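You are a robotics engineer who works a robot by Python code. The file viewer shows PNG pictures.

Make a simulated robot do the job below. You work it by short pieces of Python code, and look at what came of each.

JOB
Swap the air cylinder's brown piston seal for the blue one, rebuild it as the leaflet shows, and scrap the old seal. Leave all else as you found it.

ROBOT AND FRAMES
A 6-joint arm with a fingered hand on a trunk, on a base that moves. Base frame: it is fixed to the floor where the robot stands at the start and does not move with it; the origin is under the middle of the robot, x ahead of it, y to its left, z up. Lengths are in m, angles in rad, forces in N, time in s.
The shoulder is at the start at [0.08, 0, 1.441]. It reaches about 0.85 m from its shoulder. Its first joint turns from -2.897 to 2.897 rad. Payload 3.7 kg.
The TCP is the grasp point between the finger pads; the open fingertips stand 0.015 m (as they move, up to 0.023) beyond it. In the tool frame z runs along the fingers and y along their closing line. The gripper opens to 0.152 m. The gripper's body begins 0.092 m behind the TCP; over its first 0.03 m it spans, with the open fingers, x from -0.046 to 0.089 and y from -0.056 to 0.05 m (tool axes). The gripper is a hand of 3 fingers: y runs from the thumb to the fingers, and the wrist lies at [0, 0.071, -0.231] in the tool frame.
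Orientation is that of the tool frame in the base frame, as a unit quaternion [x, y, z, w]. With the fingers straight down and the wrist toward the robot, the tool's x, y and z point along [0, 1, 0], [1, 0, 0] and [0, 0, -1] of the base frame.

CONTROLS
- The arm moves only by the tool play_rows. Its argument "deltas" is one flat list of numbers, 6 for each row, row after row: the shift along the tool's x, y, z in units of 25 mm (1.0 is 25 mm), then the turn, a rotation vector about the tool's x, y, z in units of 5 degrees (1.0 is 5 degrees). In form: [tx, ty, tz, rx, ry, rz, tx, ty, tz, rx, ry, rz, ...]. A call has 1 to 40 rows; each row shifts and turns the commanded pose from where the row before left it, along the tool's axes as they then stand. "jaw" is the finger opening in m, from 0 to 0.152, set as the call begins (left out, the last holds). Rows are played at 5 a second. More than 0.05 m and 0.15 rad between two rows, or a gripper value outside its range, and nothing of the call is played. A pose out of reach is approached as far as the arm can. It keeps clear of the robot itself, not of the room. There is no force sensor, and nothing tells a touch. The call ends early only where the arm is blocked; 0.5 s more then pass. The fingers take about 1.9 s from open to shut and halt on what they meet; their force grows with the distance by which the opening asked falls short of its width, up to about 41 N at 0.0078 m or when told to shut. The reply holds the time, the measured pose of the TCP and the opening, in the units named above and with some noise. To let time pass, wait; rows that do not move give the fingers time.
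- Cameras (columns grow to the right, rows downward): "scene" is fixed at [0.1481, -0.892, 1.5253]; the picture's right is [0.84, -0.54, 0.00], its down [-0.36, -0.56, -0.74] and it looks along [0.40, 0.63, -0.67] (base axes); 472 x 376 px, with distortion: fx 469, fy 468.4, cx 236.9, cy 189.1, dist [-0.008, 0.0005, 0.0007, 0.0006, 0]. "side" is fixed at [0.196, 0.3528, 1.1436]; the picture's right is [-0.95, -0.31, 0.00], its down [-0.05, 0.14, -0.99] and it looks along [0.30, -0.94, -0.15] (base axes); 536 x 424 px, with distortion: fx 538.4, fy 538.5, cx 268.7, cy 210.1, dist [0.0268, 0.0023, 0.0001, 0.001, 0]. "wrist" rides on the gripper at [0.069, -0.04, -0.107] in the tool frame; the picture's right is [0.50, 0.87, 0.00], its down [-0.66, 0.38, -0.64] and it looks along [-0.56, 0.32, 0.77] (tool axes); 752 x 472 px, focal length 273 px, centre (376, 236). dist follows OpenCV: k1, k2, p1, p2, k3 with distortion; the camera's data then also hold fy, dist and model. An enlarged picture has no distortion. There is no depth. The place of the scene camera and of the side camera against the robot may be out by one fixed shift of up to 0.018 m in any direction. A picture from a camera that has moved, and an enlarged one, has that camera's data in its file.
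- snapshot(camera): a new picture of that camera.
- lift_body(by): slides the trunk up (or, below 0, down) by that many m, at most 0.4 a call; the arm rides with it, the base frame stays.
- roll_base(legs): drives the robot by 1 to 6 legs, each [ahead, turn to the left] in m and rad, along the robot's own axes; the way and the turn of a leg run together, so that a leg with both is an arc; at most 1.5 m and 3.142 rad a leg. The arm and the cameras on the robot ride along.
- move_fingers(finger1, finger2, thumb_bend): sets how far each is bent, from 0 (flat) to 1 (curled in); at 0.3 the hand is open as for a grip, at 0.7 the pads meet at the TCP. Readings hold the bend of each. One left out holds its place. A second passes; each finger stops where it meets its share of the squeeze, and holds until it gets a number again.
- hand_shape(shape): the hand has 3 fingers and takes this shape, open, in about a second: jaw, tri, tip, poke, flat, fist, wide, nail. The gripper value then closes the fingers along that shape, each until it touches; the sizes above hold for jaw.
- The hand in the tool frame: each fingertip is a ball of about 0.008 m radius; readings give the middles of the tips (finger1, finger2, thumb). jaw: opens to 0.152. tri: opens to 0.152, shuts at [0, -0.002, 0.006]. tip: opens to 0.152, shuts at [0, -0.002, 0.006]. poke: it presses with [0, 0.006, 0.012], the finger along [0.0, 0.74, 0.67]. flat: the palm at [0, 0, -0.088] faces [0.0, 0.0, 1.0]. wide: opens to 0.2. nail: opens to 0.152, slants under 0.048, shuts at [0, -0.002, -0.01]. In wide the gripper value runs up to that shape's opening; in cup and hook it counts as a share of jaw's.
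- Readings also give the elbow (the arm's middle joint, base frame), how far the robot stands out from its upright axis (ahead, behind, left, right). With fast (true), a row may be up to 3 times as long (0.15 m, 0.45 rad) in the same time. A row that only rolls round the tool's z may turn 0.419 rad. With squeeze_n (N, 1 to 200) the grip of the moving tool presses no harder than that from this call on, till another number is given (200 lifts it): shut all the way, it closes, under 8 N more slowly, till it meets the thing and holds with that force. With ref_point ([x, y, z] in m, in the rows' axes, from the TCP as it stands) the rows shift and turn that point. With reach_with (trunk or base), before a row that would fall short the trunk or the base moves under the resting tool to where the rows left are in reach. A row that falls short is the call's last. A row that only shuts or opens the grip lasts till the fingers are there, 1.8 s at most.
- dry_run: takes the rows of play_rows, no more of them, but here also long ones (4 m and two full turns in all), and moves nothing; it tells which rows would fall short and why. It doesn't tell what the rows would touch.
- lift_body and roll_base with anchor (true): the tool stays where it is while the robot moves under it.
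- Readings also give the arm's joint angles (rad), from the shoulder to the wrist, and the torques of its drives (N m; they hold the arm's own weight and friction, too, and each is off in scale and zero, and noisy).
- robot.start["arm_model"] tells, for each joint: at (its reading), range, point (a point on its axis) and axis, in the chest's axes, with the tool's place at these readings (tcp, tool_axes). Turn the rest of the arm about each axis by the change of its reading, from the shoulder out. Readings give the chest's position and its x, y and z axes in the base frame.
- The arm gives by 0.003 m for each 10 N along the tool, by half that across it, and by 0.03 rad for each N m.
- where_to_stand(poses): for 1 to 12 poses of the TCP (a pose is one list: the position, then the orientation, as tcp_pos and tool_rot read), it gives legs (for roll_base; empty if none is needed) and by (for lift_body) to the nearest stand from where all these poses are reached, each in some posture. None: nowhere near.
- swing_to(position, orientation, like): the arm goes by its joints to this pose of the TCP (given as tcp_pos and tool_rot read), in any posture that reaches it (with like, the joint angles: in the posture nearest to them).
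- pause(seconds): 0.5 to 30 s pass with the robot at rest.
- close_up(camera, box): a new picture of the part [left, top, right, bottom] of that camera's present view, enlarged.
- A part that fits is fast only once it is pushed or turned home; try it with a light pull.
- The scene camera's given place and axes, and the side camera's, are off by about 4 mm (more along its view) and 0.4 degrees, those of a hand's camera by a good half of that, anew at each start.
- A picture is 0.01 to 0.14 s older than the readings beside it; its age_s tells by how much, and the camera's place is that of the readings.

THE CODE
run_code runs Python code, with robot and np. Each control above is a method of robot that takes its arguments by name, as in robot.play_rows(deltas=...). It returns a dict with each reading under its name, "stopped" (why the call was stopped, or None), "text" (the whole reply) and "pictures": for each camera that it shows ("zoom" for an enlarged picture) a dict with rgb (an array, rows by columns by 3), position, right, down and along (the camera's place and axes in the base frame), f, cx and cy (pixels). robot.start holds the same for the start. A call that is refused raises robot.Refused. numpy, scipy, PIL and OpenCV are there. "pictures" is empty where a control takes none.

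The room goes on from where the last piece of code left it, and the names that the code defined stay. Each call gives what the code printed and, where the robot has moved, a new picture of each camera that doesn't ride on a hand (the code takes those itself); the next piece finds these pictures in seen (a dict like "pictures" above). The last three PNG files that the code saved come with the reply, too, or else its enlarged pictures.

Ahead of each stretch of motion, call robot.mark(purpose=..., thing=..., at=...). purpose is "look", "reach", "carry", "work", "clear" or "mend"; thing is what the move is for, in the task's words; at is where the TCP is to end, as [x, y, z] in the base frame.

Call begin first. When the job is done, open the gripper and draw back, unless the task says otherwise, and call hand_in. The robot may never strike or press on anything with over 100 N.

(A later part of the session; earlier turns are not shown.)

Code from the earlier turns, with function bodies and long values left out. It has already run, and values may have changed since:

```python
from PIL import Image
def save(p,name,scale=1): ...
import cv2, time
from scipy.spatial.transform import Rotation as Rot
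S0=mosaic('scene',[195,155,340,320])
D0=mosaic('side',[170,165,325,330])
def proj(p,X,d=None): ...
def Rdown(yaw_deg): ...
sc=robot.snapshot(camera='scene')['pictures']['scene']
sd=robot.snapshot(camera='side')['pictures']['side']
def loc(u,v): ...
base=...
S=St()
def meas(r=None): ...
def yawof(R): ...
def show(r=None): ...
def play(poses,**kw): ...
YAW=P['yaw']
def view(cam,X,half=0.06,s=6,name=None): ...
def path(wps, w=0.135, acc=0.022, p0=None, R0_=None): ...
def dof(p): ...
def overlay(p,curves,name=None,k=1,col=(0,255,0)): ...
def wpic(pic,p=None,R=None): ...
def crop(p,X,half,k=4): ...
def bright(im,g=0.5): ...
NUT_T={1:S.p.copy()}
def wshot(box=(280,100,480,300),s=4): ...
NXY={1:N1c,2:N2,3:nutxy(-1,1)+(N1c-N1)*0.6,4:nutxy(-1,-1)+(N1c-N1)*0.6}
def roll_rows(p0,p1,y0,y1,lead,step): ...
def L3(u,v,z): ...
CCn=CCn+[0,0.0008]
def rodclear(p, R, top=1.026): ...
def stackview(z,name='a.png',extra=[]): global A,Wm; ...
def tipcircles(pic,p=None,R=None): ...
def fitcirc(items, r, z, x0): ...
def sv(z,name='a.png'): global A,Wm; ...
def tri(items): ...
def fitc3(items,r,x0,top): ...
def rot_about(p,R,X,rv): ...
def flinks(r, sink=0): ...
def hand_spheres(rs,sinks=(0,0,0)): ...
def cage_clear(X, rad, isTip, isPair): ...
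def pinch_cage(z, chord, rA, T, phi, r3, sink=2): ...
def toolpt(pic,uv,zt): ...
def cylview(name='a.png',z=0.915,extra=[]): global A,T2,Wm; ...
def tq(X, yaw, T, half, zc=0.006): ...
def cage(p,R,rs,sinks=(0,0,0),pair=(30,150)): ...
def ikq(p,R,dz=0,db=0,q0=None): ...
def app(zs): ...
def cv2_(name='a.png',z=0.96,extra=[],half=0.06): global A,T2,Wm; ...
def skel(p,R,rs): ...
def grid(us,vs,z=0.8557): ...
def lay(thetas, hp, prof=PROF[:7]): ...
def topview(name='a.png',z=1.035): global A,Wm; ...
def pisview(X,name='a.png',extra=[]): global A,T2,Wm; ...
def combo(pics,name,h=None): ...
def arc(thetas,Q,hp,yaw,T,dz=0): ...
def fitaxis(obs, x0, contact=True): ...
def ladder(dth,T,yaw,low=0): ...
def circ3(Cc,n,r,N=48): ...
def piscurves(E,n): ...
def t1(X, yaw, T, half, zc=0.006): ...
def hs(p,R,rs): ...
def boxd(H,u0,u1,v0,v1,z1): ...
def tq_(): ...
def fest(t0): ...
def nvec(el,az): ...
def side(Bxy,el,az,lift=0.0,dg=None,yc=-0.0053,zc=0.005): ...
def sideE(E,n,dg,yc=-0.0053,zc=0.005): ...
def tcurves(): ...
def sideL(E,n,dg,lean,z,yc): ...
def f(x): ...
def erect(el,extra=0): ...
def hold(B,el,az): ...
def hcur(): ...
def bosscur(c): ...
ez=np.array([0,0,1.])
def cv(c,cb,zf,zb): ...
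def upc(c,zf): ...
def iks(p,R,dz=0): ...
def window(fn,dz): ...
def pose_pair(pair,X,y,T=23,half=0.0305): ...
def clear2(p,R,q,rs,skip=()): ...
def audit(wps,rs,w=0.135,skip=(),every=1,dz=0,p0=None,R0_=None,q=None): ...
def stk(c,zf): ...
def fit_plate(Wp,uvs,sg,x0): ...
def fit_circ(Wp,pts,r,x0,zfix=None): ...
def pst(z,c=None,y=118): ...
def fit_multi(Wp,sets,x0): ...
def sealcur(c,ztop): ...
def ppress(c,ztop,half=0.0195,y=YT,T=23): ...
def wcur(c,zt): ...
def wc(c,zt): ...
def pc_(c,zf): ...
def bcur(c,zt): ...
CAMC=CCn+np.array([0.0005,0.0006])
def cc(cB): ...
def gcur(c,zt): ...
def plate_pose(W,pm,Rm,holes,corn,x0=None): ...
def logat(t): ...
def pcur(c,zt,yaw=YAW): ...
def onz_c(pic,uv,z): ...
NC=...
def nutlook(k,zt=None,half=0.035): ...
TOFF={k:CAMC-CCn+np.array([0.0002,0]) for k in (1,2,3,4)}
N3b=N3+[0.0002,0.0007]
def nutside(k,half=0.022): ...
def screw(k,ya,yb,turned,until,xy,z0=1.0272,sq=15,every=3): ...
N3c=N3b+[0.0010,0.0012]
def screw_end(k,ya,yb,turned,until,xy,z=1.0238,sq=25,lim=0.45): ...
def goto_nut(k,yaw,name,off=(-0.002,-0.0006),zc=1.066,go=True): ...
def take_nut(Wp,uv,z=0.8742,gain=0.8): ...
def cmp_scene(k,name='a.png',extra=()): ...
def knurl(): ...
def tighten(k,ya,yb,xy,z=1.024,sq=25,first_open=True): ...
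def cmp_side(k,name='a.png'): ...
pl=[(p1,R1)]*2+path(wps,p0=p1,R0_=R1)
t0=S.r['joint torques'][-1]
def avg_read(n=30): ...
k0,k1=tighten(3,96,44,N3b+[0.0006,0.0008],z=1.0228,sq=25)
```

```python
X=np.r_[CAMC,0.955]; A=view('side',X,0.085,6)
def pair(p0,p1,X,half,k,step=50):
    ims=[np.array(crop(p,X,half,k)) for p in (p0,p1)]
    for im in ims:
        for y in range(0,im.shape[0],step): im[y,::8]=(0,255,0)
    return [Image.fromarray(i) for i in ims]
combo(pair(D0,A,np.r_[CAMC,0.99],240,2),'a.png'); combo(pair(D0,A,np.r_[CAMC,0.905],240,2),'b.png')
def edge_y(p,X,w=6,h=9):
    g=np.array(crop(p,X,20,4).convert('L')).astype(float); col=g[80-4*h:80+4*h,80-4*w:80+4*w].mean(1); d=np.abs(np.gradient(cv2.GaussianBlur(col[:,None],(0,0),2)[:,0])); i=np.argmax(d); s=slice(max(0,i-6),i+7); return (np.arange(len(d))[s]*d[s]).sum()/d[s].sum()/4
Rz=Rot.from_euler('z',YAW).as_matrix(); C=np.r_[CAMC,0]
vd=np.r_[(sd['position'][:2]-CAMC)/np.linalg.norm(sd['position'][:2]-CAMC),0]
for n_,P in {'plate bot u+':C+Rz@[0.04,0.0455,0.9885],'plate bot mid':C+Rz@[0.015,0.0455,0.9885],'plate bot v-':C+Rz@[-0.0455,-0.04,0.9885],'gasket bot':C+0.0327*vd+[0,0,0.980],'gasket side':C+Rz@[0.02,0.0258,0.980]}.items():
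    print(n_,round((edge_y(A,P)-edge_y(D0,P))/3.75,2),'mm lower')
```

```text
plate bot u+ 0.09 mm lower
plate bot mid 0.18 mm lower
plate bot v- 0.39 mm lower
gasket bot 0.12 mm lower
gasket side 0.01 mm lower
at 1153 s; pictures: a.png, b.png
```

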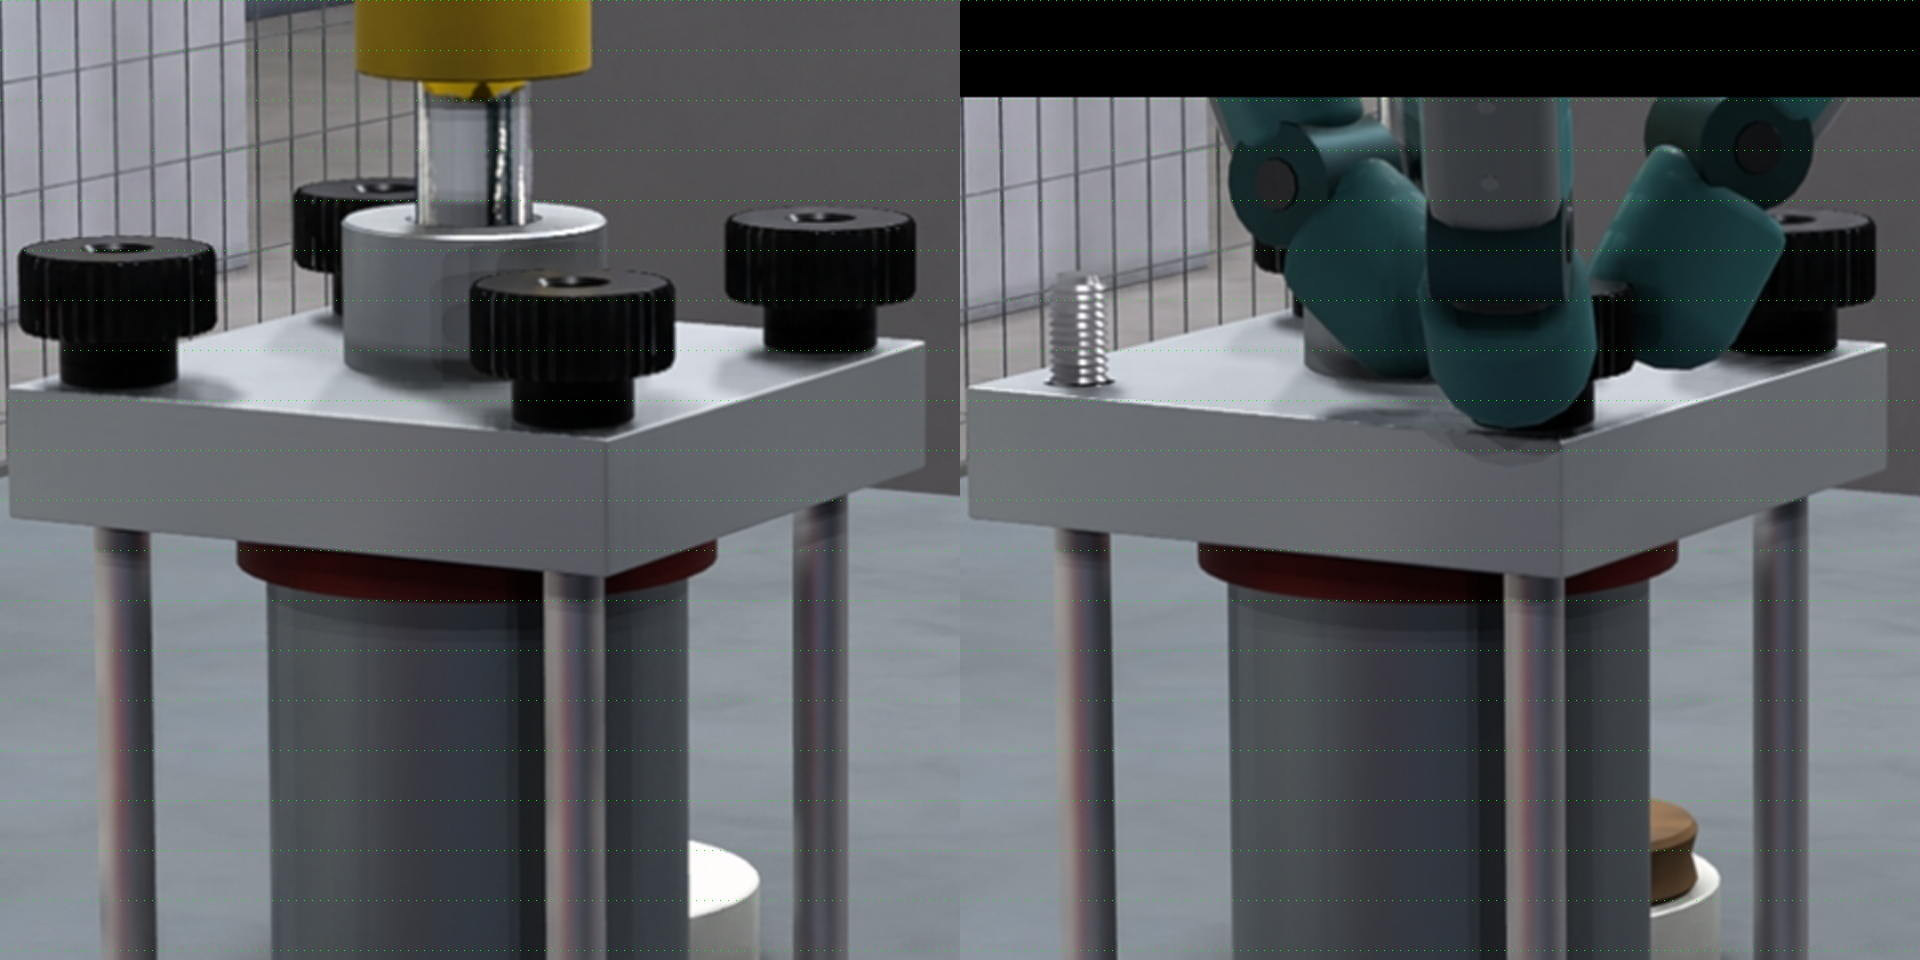

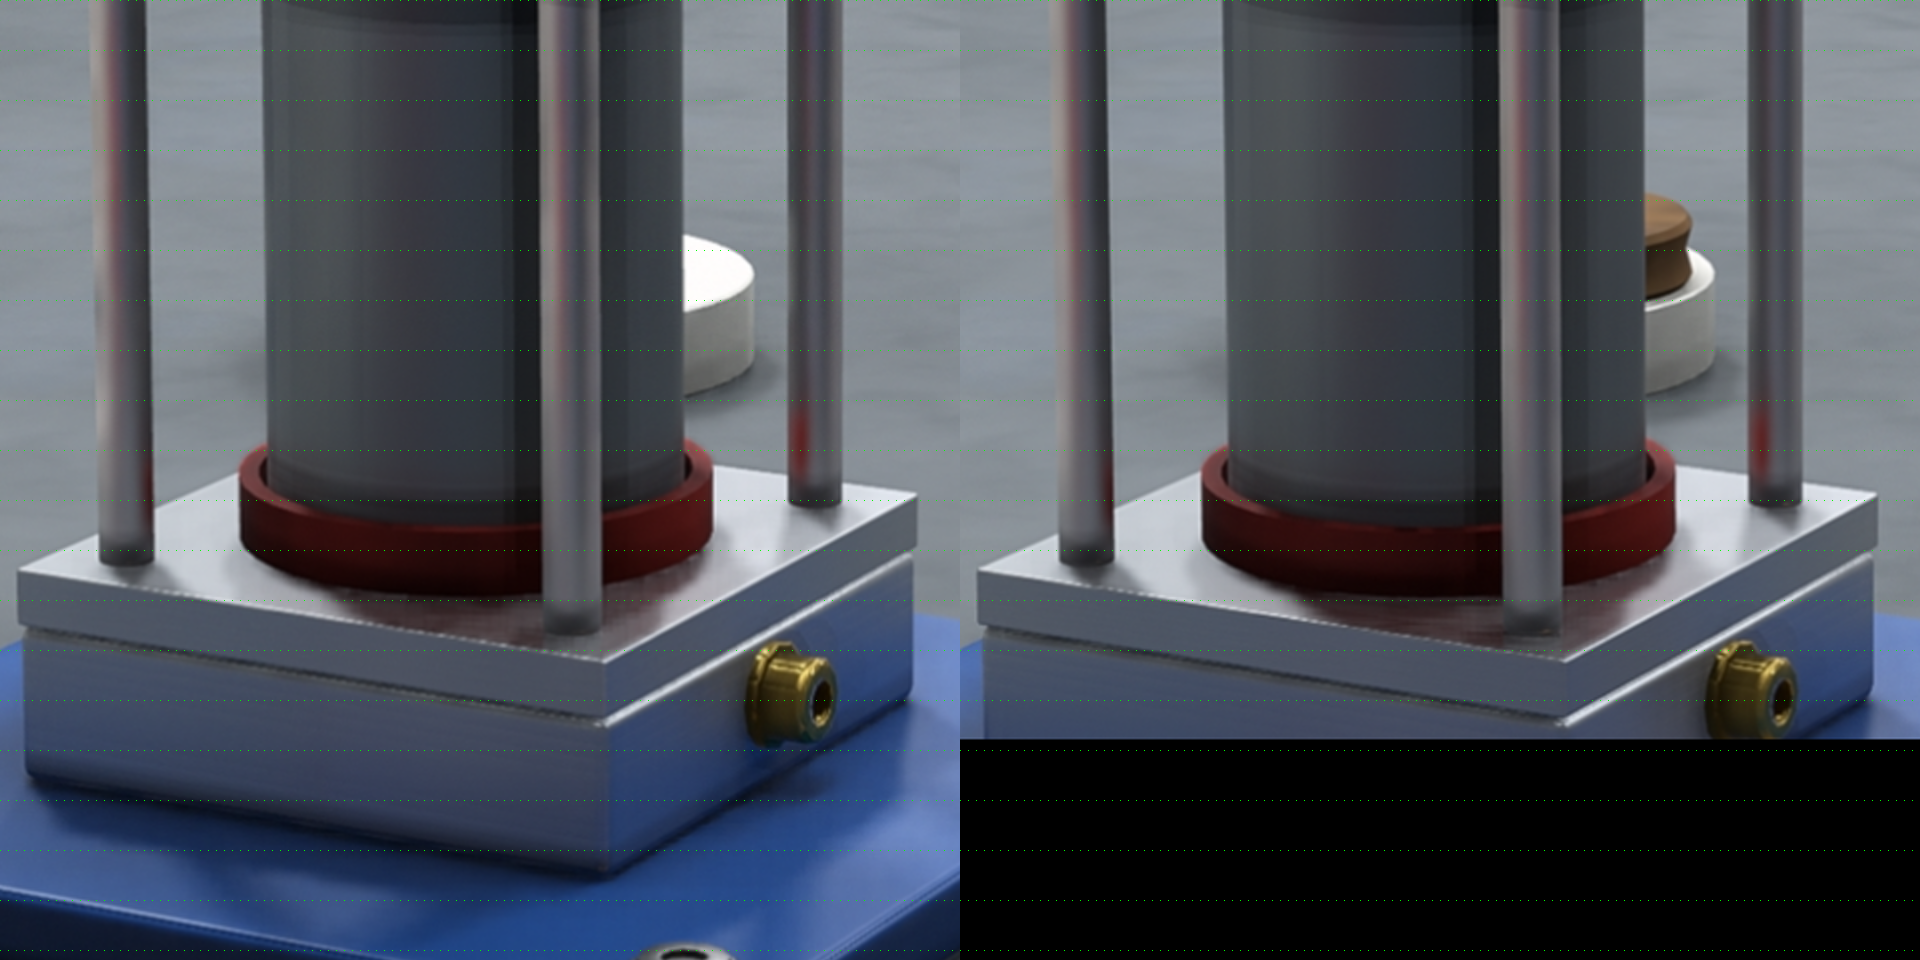

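```python
Aprev=view('side',np.r_[NXY[3]+TOFF[3],1.016],0.028)
k0,k1=tighten(3,96,44,N3b+[0.0008,0.0012],z=1.0228,sq=25)
A3=cmp_side(3); combo([k0.resize((680,640)),k1.resize((680,640))],'b.png')
P=np.r_[NXY[3]+TOFF[3],1.0125]+0.0105*np.array([-0.95,-0.31,0])+0.006*vd
print([round((edge_y(p,P,w=3,h=6)-edge_y(D0,P,w=3,h=6))/3.9,2) for p in (Aprev,A3)])
```

```text
1157.9 [-0.4 -4.4 -2.1] w 0.0217 lag 0.10 tq 0.11 0.27  [[0.0154, 0.0092, 0.0065], [-0.0137, 0.0083, 0.0045], [0.0002, -0.018, 0.0048]]
[np.float64(0.29), np.float64(0.3)]
at 1158 s; pictures: scene, side, a.png, b.png
```

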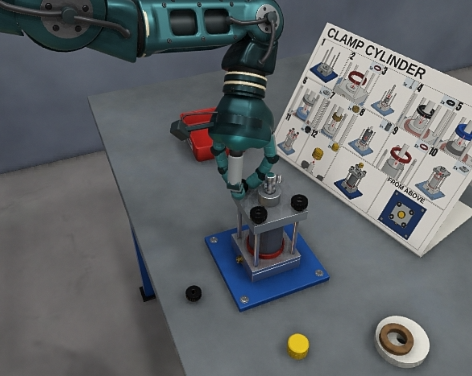

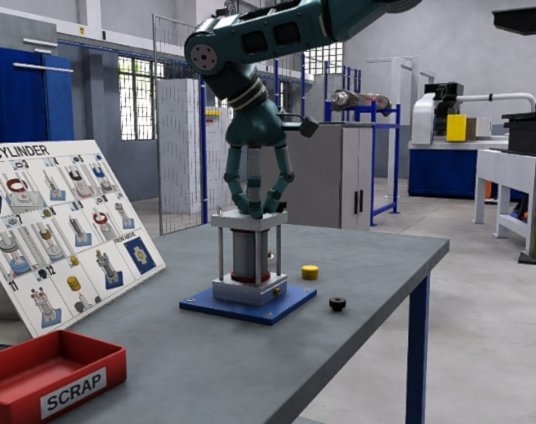

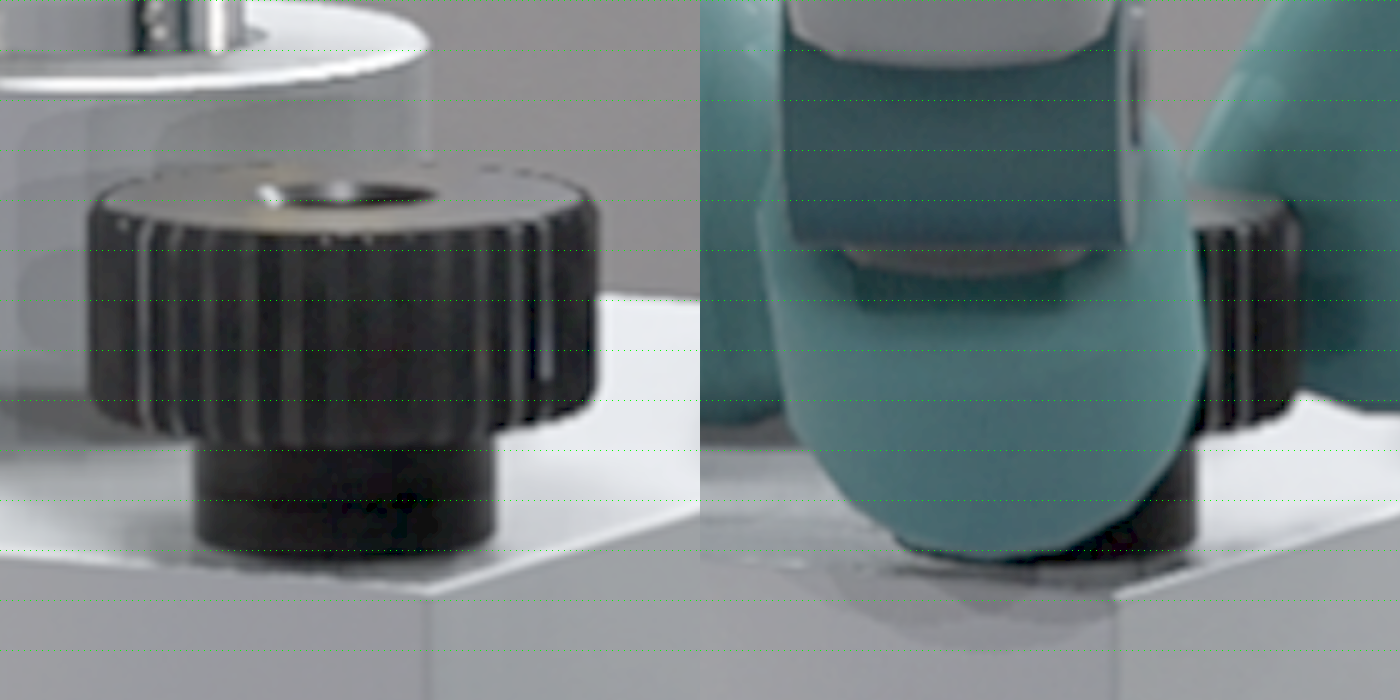

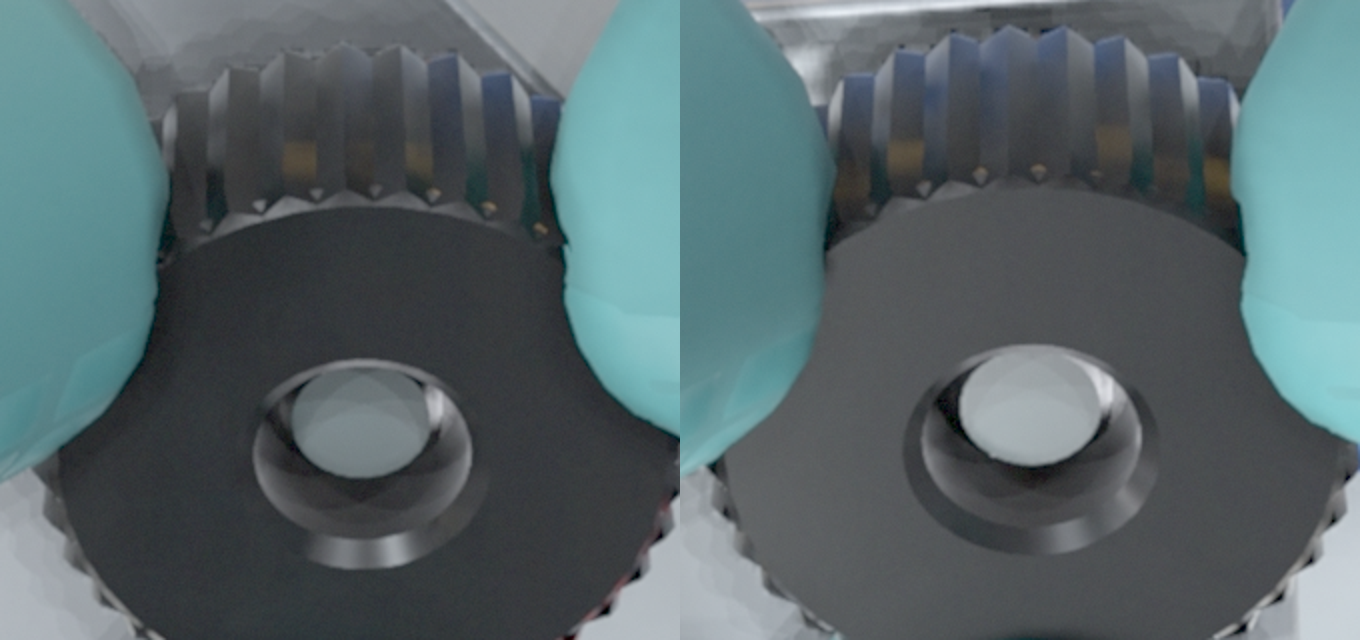

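```python
def shift_y(p0,p1,X,hw,hh):
    a=np.array(crop(p0,X,40,4).convert('L')).astype(np.float32); b=np.array(crop(p1,X,40,4).convert('L')).astype(np.float32)
    f=lambda g:cv2.Sobel(cv2.GaussianBlur(g,(0,0),3),cv2.CV_32F,0,1)
    t=f(a)[160-4*hh:160+4*hh,160-4*hw:160+4*hw]; s=f(b)[160-4*hh-16:160+4*hh+16,160-4*hw:160+4*hw]
    r=cv2.matchTemplate(s,t,cv2.TM_CCOEFF_NORMED)[:,0]; i=int(np.clip(np.argmax(r),1,len(r)-2)); d=i-16+0.5*(r[i-1]-r[i+1])/(r[i-1]-2*r[i]+r[i+1]); return d/4,r[i]
def nut_drop(k,cam='side',pts=None):
    X=np.r_[NXY[k]+TOFF[k],1.016]; P1=view(cam,X,0.028); P0={'side':D0,'scene':S0}[cam]; c={'side':sd,'scene':sc}[cam]
    sc_=abs((proj(P0,X+[0,0,0.001],dof(P0))-proj(P0,X,dof(P0)))[0,1]); rt=np.array(c['right']); tw=np.r_[(c['position'][:2]-X[:2])/np.linalg.norm(c['position'][:2]-X[:2]),0]
    o=[]
    for a,b,z,hw,hh in pts:
        d,q=shift_y(P0,P1,np.r_[X[:2],z]+a*rt+b*tw,hw,hh); o.append('%.2f(%.2f)'%(d/sc_,q))
    print(k,cam,o); return P1
PS=[(0,0,1.0242,14,5),(0,0.0125,1.0242,14,4),(0.0105,0.006,1.0125,5,5),(-0.0105,0.006,1.0125,5,5)]
PT=[(0,0,1.0242,22,16),(0,0.0125,1.0242,20,6),(0,-0.0125,1.0242,20,6),(0,0.0125,1.0125,16,6)]
for k in (4,1,3): nut_drop(k,'side',PS); nut_drop(k,'scene',PT)
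cmp_scene(4,'a.png'); cmp_scene(1,'b.png')
```

```text
4 side ['0.18(0.71)', '0.13(0.70)', '0.19(0.99)', '0.22(0.66)']
4 scene ['0.25(0.95)', '0.25(0.96)', '0.35(0.98)', '0.25(0.95)']
1 side ['-1.15(0.38)', '0.25(-0.24)', '0.07(0.34)', '0.19(0.61)']
1 scene ['0.23(0.94)', '0.27(0.65)', '0.28(0.72)', '0.26(0.85)']
3 side ['0.56(-0.03)', '-0.69(0.47)', '0.29(0.99)', '-0.99(0.41)']
3 scene ['-1.51(0.07)', '-1.02(0.12)', '0.41(0.50)', '1.48(0.05)']
at 1158 s; pictures: a.png, b.png
```

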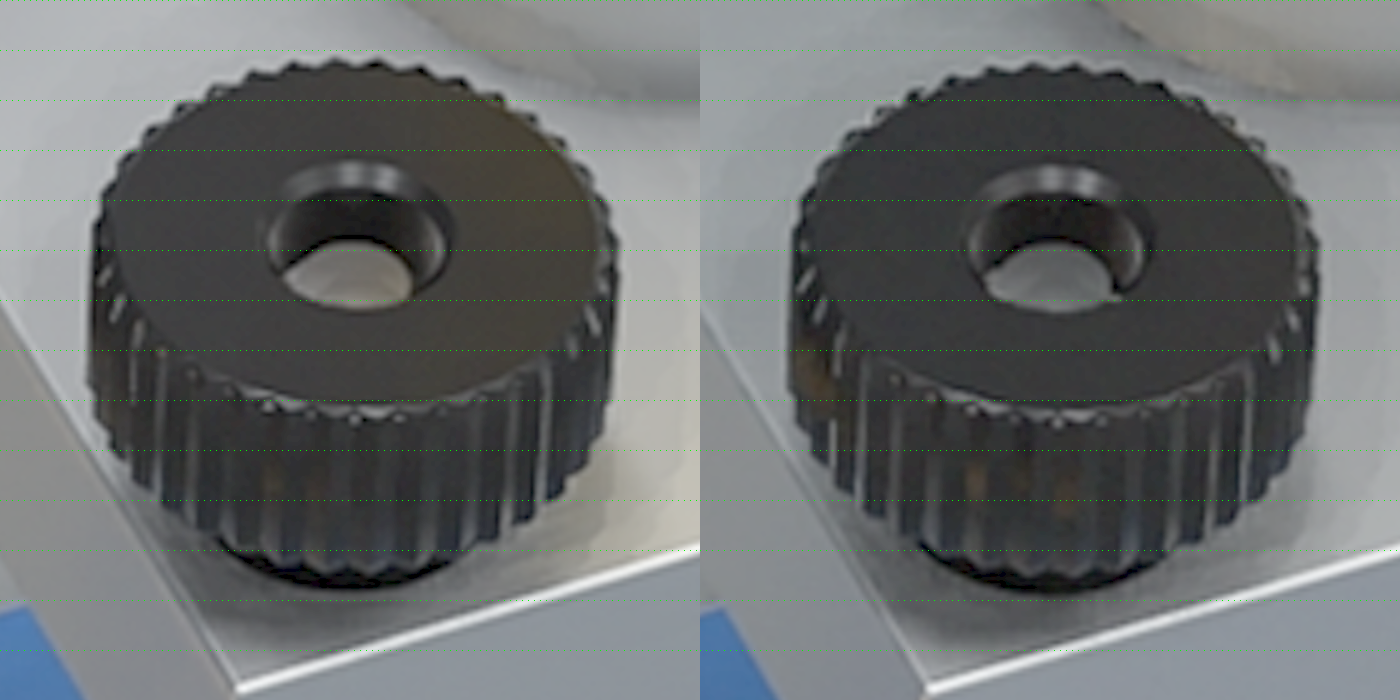

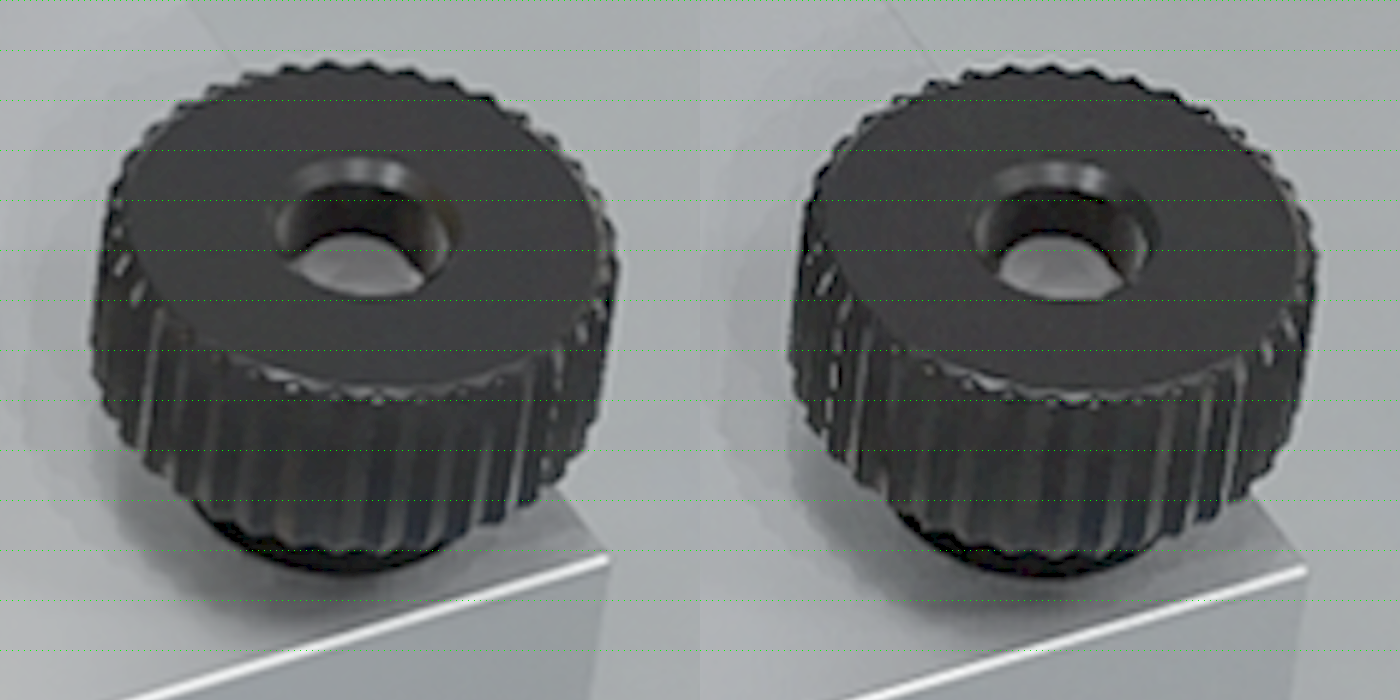

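```python
p1=S.p+[-0.0006,-0.001,0.0008]; R1=S.R.copy(); T=NC[2]+[-0.002,-0.0006]
wps=[(p1+[0,0,0.006],Rdown(62),0.002,0.02),(np.r_[p1[:2],1.066],Rdown(84),0.016,0.022),(np.r_[T,1.066],Rdown(106),0.055,0.04),(np.r_[T,0.893],Rdown(115),0,0.035)]
Q=audit(wps,[0.025]*3,p0=p1,R0_=R1,skip=('nut2',))
pl=[(p1,R1)]*2+path(wps,p0=p1,R0_=R1); print([tuple((p*1000).round().astype(int).tolist())+(round(yawof(R)),) for p,R in pl])
```

```text
Traceback (most recent call last):
  File "code339", line 3, in <module>
    Q=audit(wps,[0.025]*3,p0=p1,R0_=R1,skip=('nut2',))
  File "code215", line 9, in audit
    c=clear2(p,R,q,rs,skip); k=min(c,key=c.get); o.append('%s%d%s'%(k[:4],round(c[k]*1000),'!%d'%round(e*1000) if e>4e-4 else ''))
  File "code215", line 5, in clear2
    ul=toloc(F[:,:3])[:,0]; o['table']=(np.hypot(np.maximum(-0.203-ul,0),np.maximum(F[:,2]-0.8558,0))-F[:,3]).min(); return o
       ~~~~~^^^^^^^^^
  File "code24", line 3, in toloc
    X=np.atleast_2d(X); c,s=np.cos(YAW),np.sin(YAW); d=X[:,:2]-C
                                                       ~~~~~~~^~
ValueError: operands could not be broadcast together with shapes (175,2) (3,)
at 1158 s; pictures: none, as the robot has not moved
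```

```python
C=CCn.copy(); print(loc(-0.145,0.03),NUT_T[3])
Q=audit(wps,[0.025]*3,p0=p1,R0_=R1,skip=('nut2',))
pl=[(p1,R1)]*2+path(wps,p0=p1,R0_=R1); print([tuple((p*1000).round().astype(int).tolist())+(round(yawof(R)),) for p,R in pl])
```

```text
[ 0.35941174 -0.40311161] [ 0.36026425 -0.40235931  0.8725    ]
14 rows cyl-15 cyl-13 cyl-9 cyl3 cyl15 cyl25 cyl27 cyl44 cyl60 cyl53 cyl48 cyl41 cyl32 tabl22
q range [-0.31  0.21  0.    0.45 -0.74 -1.91 -2.21] [-0.18  1.    0.    1.79 -0.55 -1.24 -0.93] max step 0.26
[(469, -418, 1024, 44), (469, -418, 1024, 44), (469, -418, 1025, 48), (469, -418, 1027, 55), (469, -418, 1031, 63), (469, -418, 1043, 70), (469, -418, 1055, 78), (460, -421, 1065, 85), (426, -433, 1066, 92), (390, -446, 1065, 99), (359, -457, 1049, 105), (349, -460, 1016, 109), (349, -460, 983, 110), (349, -460, 949, 112), (349, -460, 915, 114), (349, -460, 893, 115)]
at 1158 s; pictures: none, as the robot has not moved
```

```python
robot.mark(purpose='clear',thing='third thumb nut',at=[p1[0],p1[1],1.066]); play(pl[:8],jaw=0.034)
robot.mark(purpose='reach',thing='second thumb nut',at=[T[0],T[1],0.8732]); play(pl[8:]); show()
W=wshot((300,120,460,280),5); pm,Rm=meas(); Wp=wpic(W,pm,Rm)
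overlay(Wp,[circ3(np.r_[pm[:2],0.8741],ez,r) for r in (0.013,0.004)],'a.png')
for k in (3,): nut_drop(k,'side',PS); nut_drop(k,'scene',PT)
```

```text
t 1161.9 tcp [ 0.3499 -0.4603  0.889 ] yaw 115.1 err mm [ 0.9  0.  -4. ] deg [ 0.27 -0.17  0.07] w 0.0351 bend [0.61, 0.61, 0.61] chest z 1.4756 stop None
3 side ['0.07(0.98)', '0.07(1.00)', '0.07(1.00)', '0.18(0.90)']
3 scene ['0.15(0.97)', '0.18(0.96)', '0.16(0.98)', '0.15(0.87)']
at 1162 s; pictures: scene, side, a.png
```

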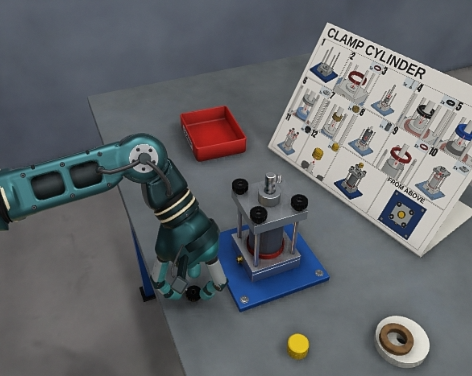

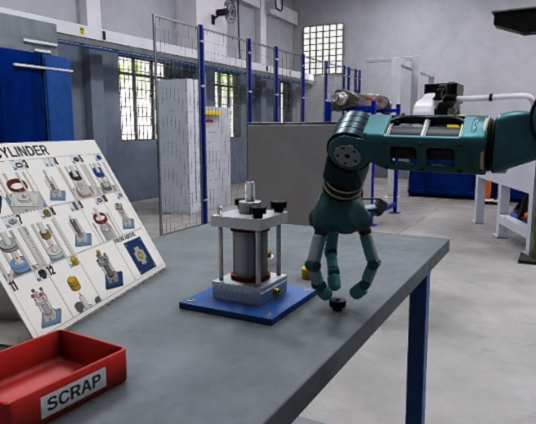

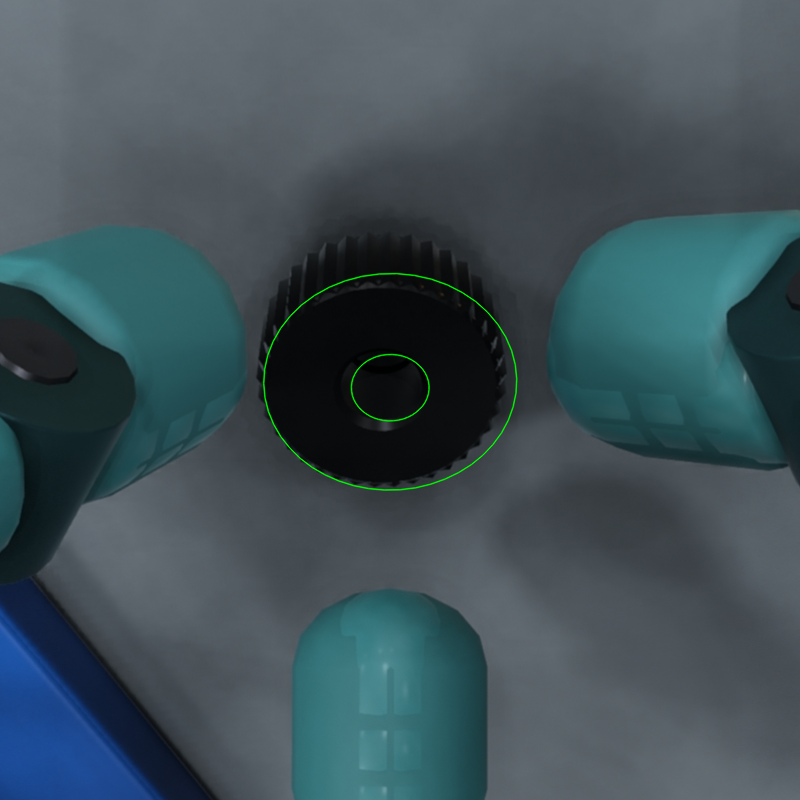

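```python
import os,glob
print(os.getcwd(),len(glob.glob('*.png')),sorted(glob.glob('*_zoom.png'))[-3:])
for k in (3,4,1): nut_drop(k,'side',PS); nut_drop(k,'scene',PT)
A3r=cmp_side(3,'a.png'); cmp_scene(3,'b.png')
X=np.r_[NXY[3]+TOFF[3],1.016]
combo([bright(crop(p,X,70,4)) for p in (Aprev,A3,A3r)],'c.png')
```

```text
/workdir/runs/start0 6 []
3 side ['0.07(0.98)', '0.07(1.00)', '0.07(1.00)', '0.18(0.90)']
3 scene ['0.15(0.97)', '0.18(0.96)', '0.16(0.98)', '0.15(0.88)']
4 side ['0.05(0.99)', '0.05(0.99)', '0.07(1.00)', '0.04(0.99)']
4 scene ['0.15(0.97)', '0.13(0.94)', '0.23(0.98)', '0.13(0.96)']
1 side ['0.00(0.98)', '0.01(0.98)', '0.00(0.98)', '0.01(0.98)']
1 scene ['0.13(0.96)', '0.10(0.66)', '0.12(0.72)', '0.10(0.85)']
at 1162 s; pictures: a.png, b.png, c.png
```

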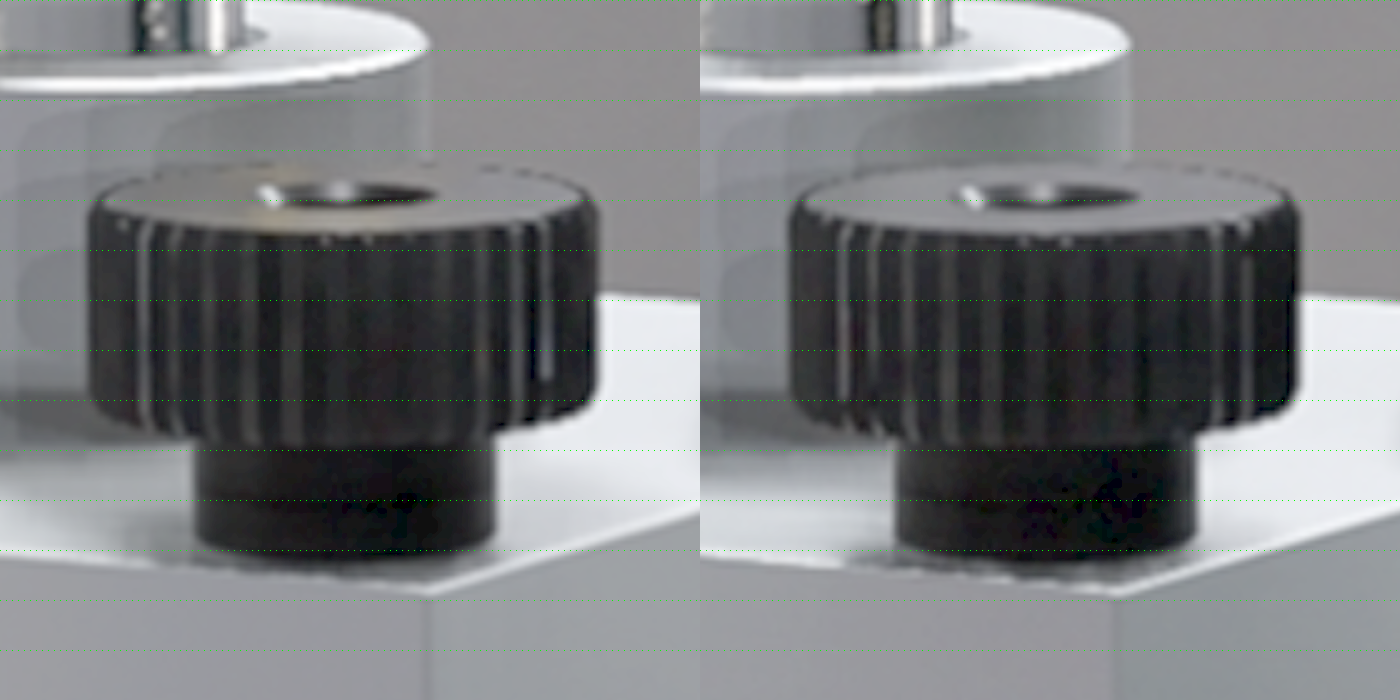

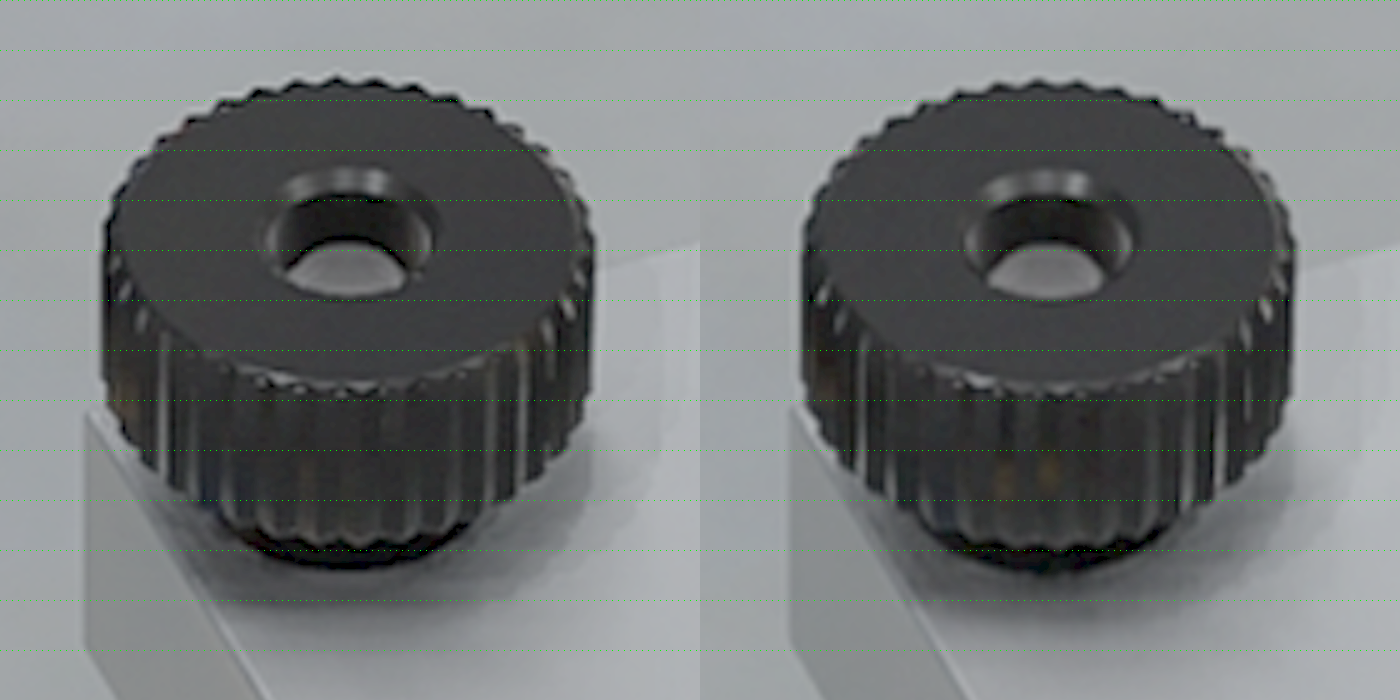

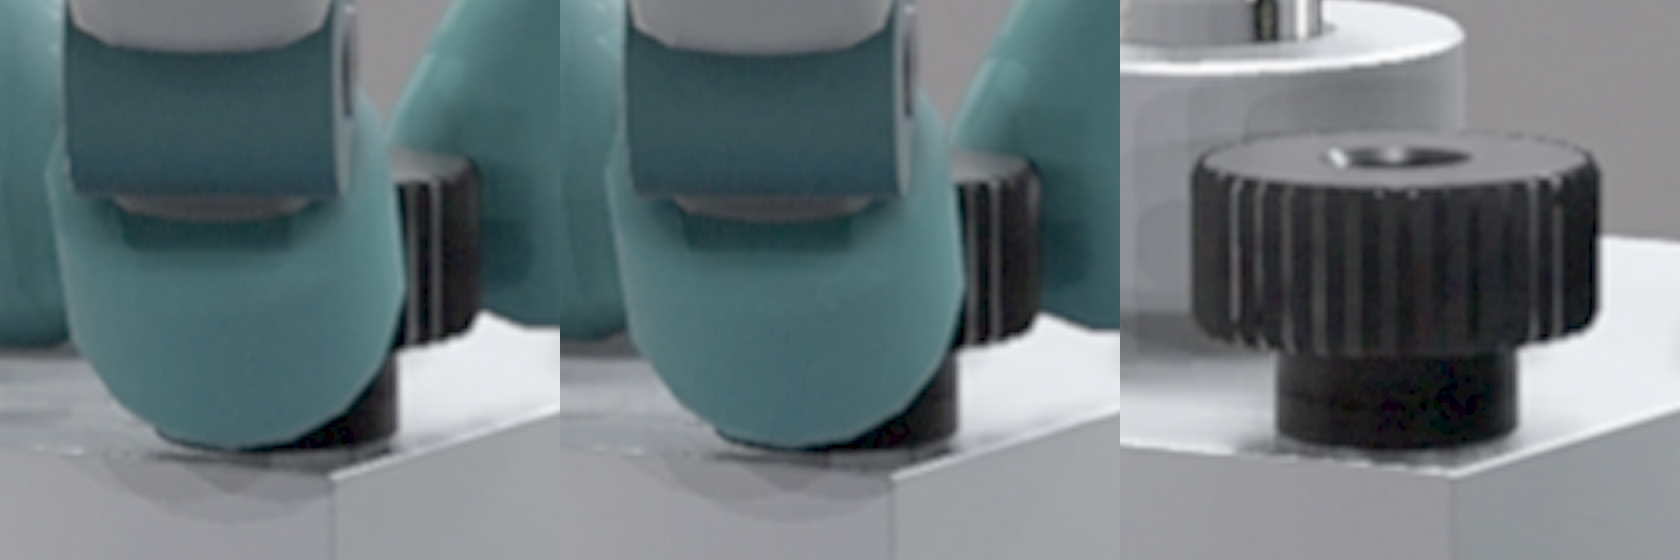

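```python
Anow=view('side',np.r_[CAMC,0.955],0.085,6)
Rz3=Rot.from_euler('z',YAW).as_matrix(); C3=np.r_[CAMC,0]
pts={'base edge +v':C3+Rz3@[0.0,0.045,0.8975],'base edge -u':C3+Rz3@[-0.045,0.02,0.8975],'port':C3+Rz3@[-0.055,0,0.885],'low gasket':C3+0.0327*vd+[0,0,0.9065],'up gasket':C3+0.0327*vd+[0,0,0.980],'plate +v':C3+Rz3@[0.015,0.0455,0.9885],'plate -u':C3+Rz3@[-0.0455,-0.01,0.9885],'nut4':np.r_[NXY[4]+TOFF[4],1.0125]+0.0105*np.array(sd['right'])+0.006*vd,'table edge':C3+[-0.06,-0.35,0.93]}
for n_,P in pts.items():
    print(n_,['%.2f(%.2f)'%(shift_y(D0,p,P,8,6)[0]/3.75,shift_y(D0,p,P,8,6)[1]) for p in (A,Anow)])
combo([bright(crop(p,np.r_[NXY[4]+TOFF[4],1.016],70,4)) for p in (D0,A,Anow)],'a.png'); cmp_scene(1,'b.png'); cmp_scene(4,'c.png')
```

```text
base edge +v ['-0.07(0.98)', '-0.06(0.98)']
base edge -u ['-0.02(0.99)', '-0.04(0.99)']
port ['-0.05(0.98)', '-0.05(0.98)']
low gasket ['-0.74(0.75)', '-0.73(0.80)']
up gasket ['0.10(0.98)', '0.04(0.99)']
plate +v ['0.17(0.99)', '0.02(0.99)']
plate -u ['0.25(0.99)', '0.13(0.97)']
nut4 ['0.25(1.00)', '0.15(0.99)']
code338:5: RuntimeWarning: invalid value encountered in scalar divide
  r=cv2.matchTemplate(s,t,cv2.TM_CCOEFF_NORMED)[:,0]; i=int(np.clip(np.argmax(r),1,len(r)-2)); d=i-16+0.5*(r[i-1]-r[i+1])/(r[i-1]-2*r[i]+r[i+1]); return d/4,r[i]
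table edge ['nan(1.00)', 'nan(1.00)']
at 1162 s; pictures: a.png, b.png, c.png
```

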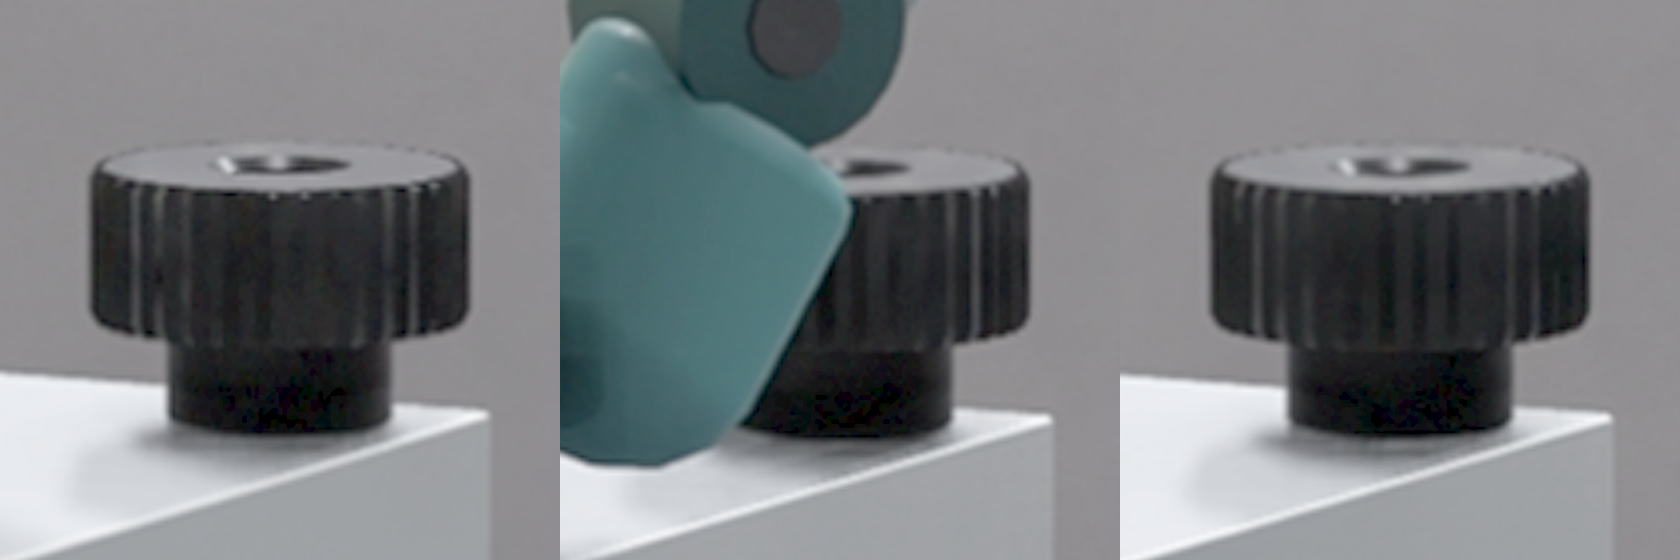

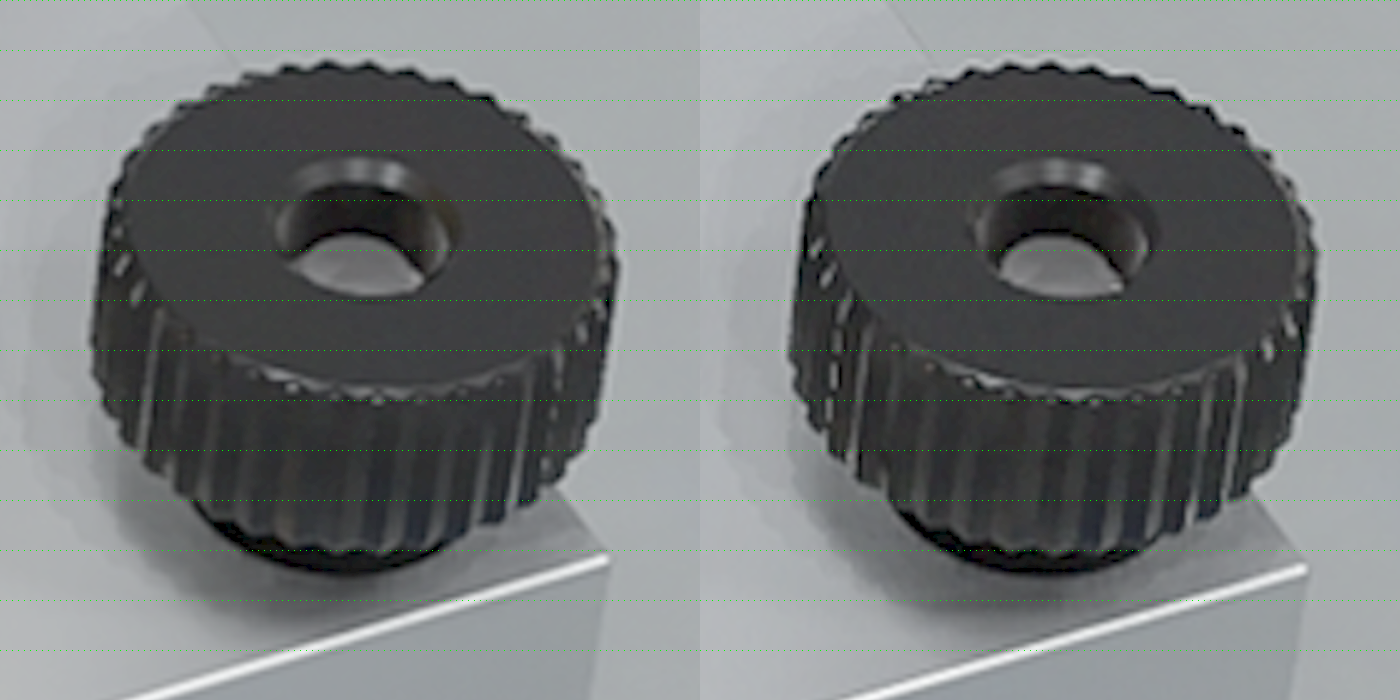

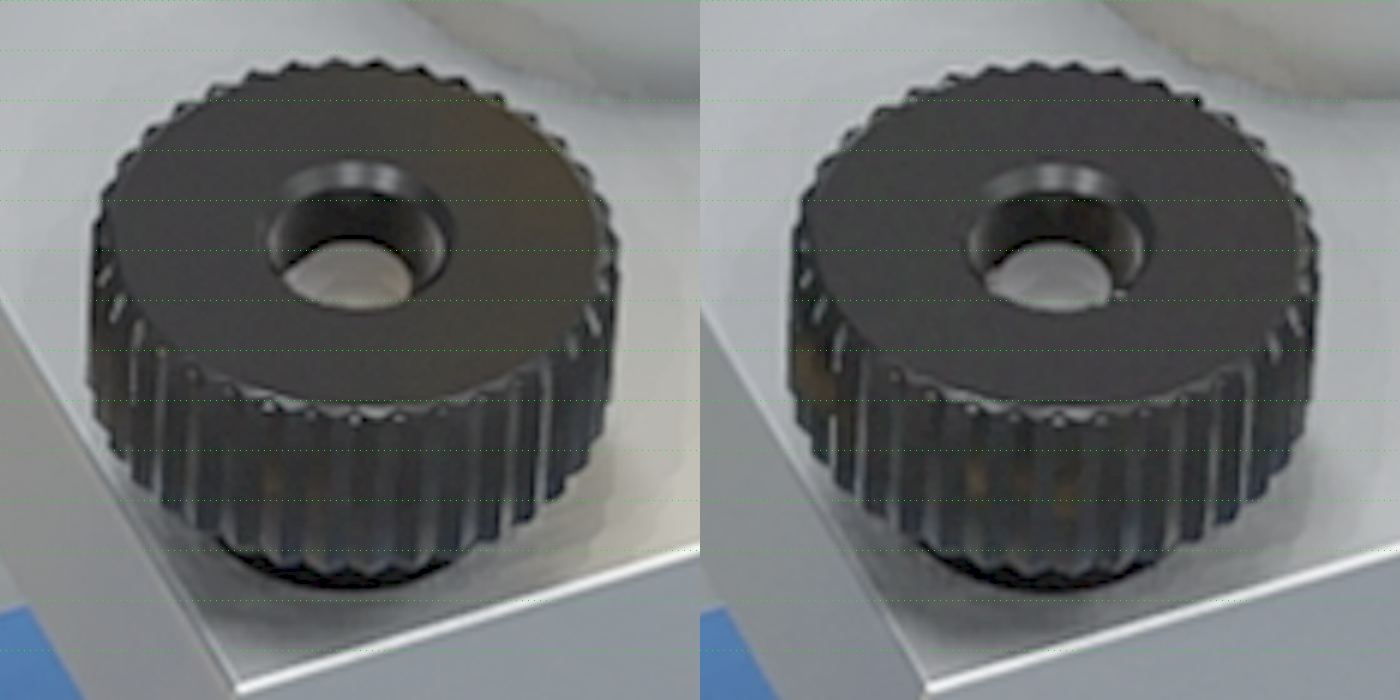

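```python
pc=take_nut(Wp,(383,390),z=0.8755)
W=wshot((300,120,460,280),5); save(W,'a.png')
print(S.r['robot x, y, heading'])
```

```text
offset [ 0.6 -0.1]
t 1163.0 tcp [ 0.3517 -0.4606  0.873 ] yaw 115.0 err mm [ 2.1 -0.1 -2.5] deg [ 0.19 -0.31 -0.04] w 0.0351 bend [0.61, 0.61, 0.61] chest z 1.4756 stop None
t 1164.5 tcp [ 0.351  -0.4601  0.8725] yaw 115.1 err mm [ 1.4  0.4 -2.5] deg [ 0.19 -0.31  0.07] w 0.0226 bend [0.65, 0.65, 0.64] chest z 1.4756 stop None
centre [-0.1  0.9] 17.41668277208217
[-0.1184, -0.3169, -0.329]
at 1165 s; pictures: scene, side, a.png
```

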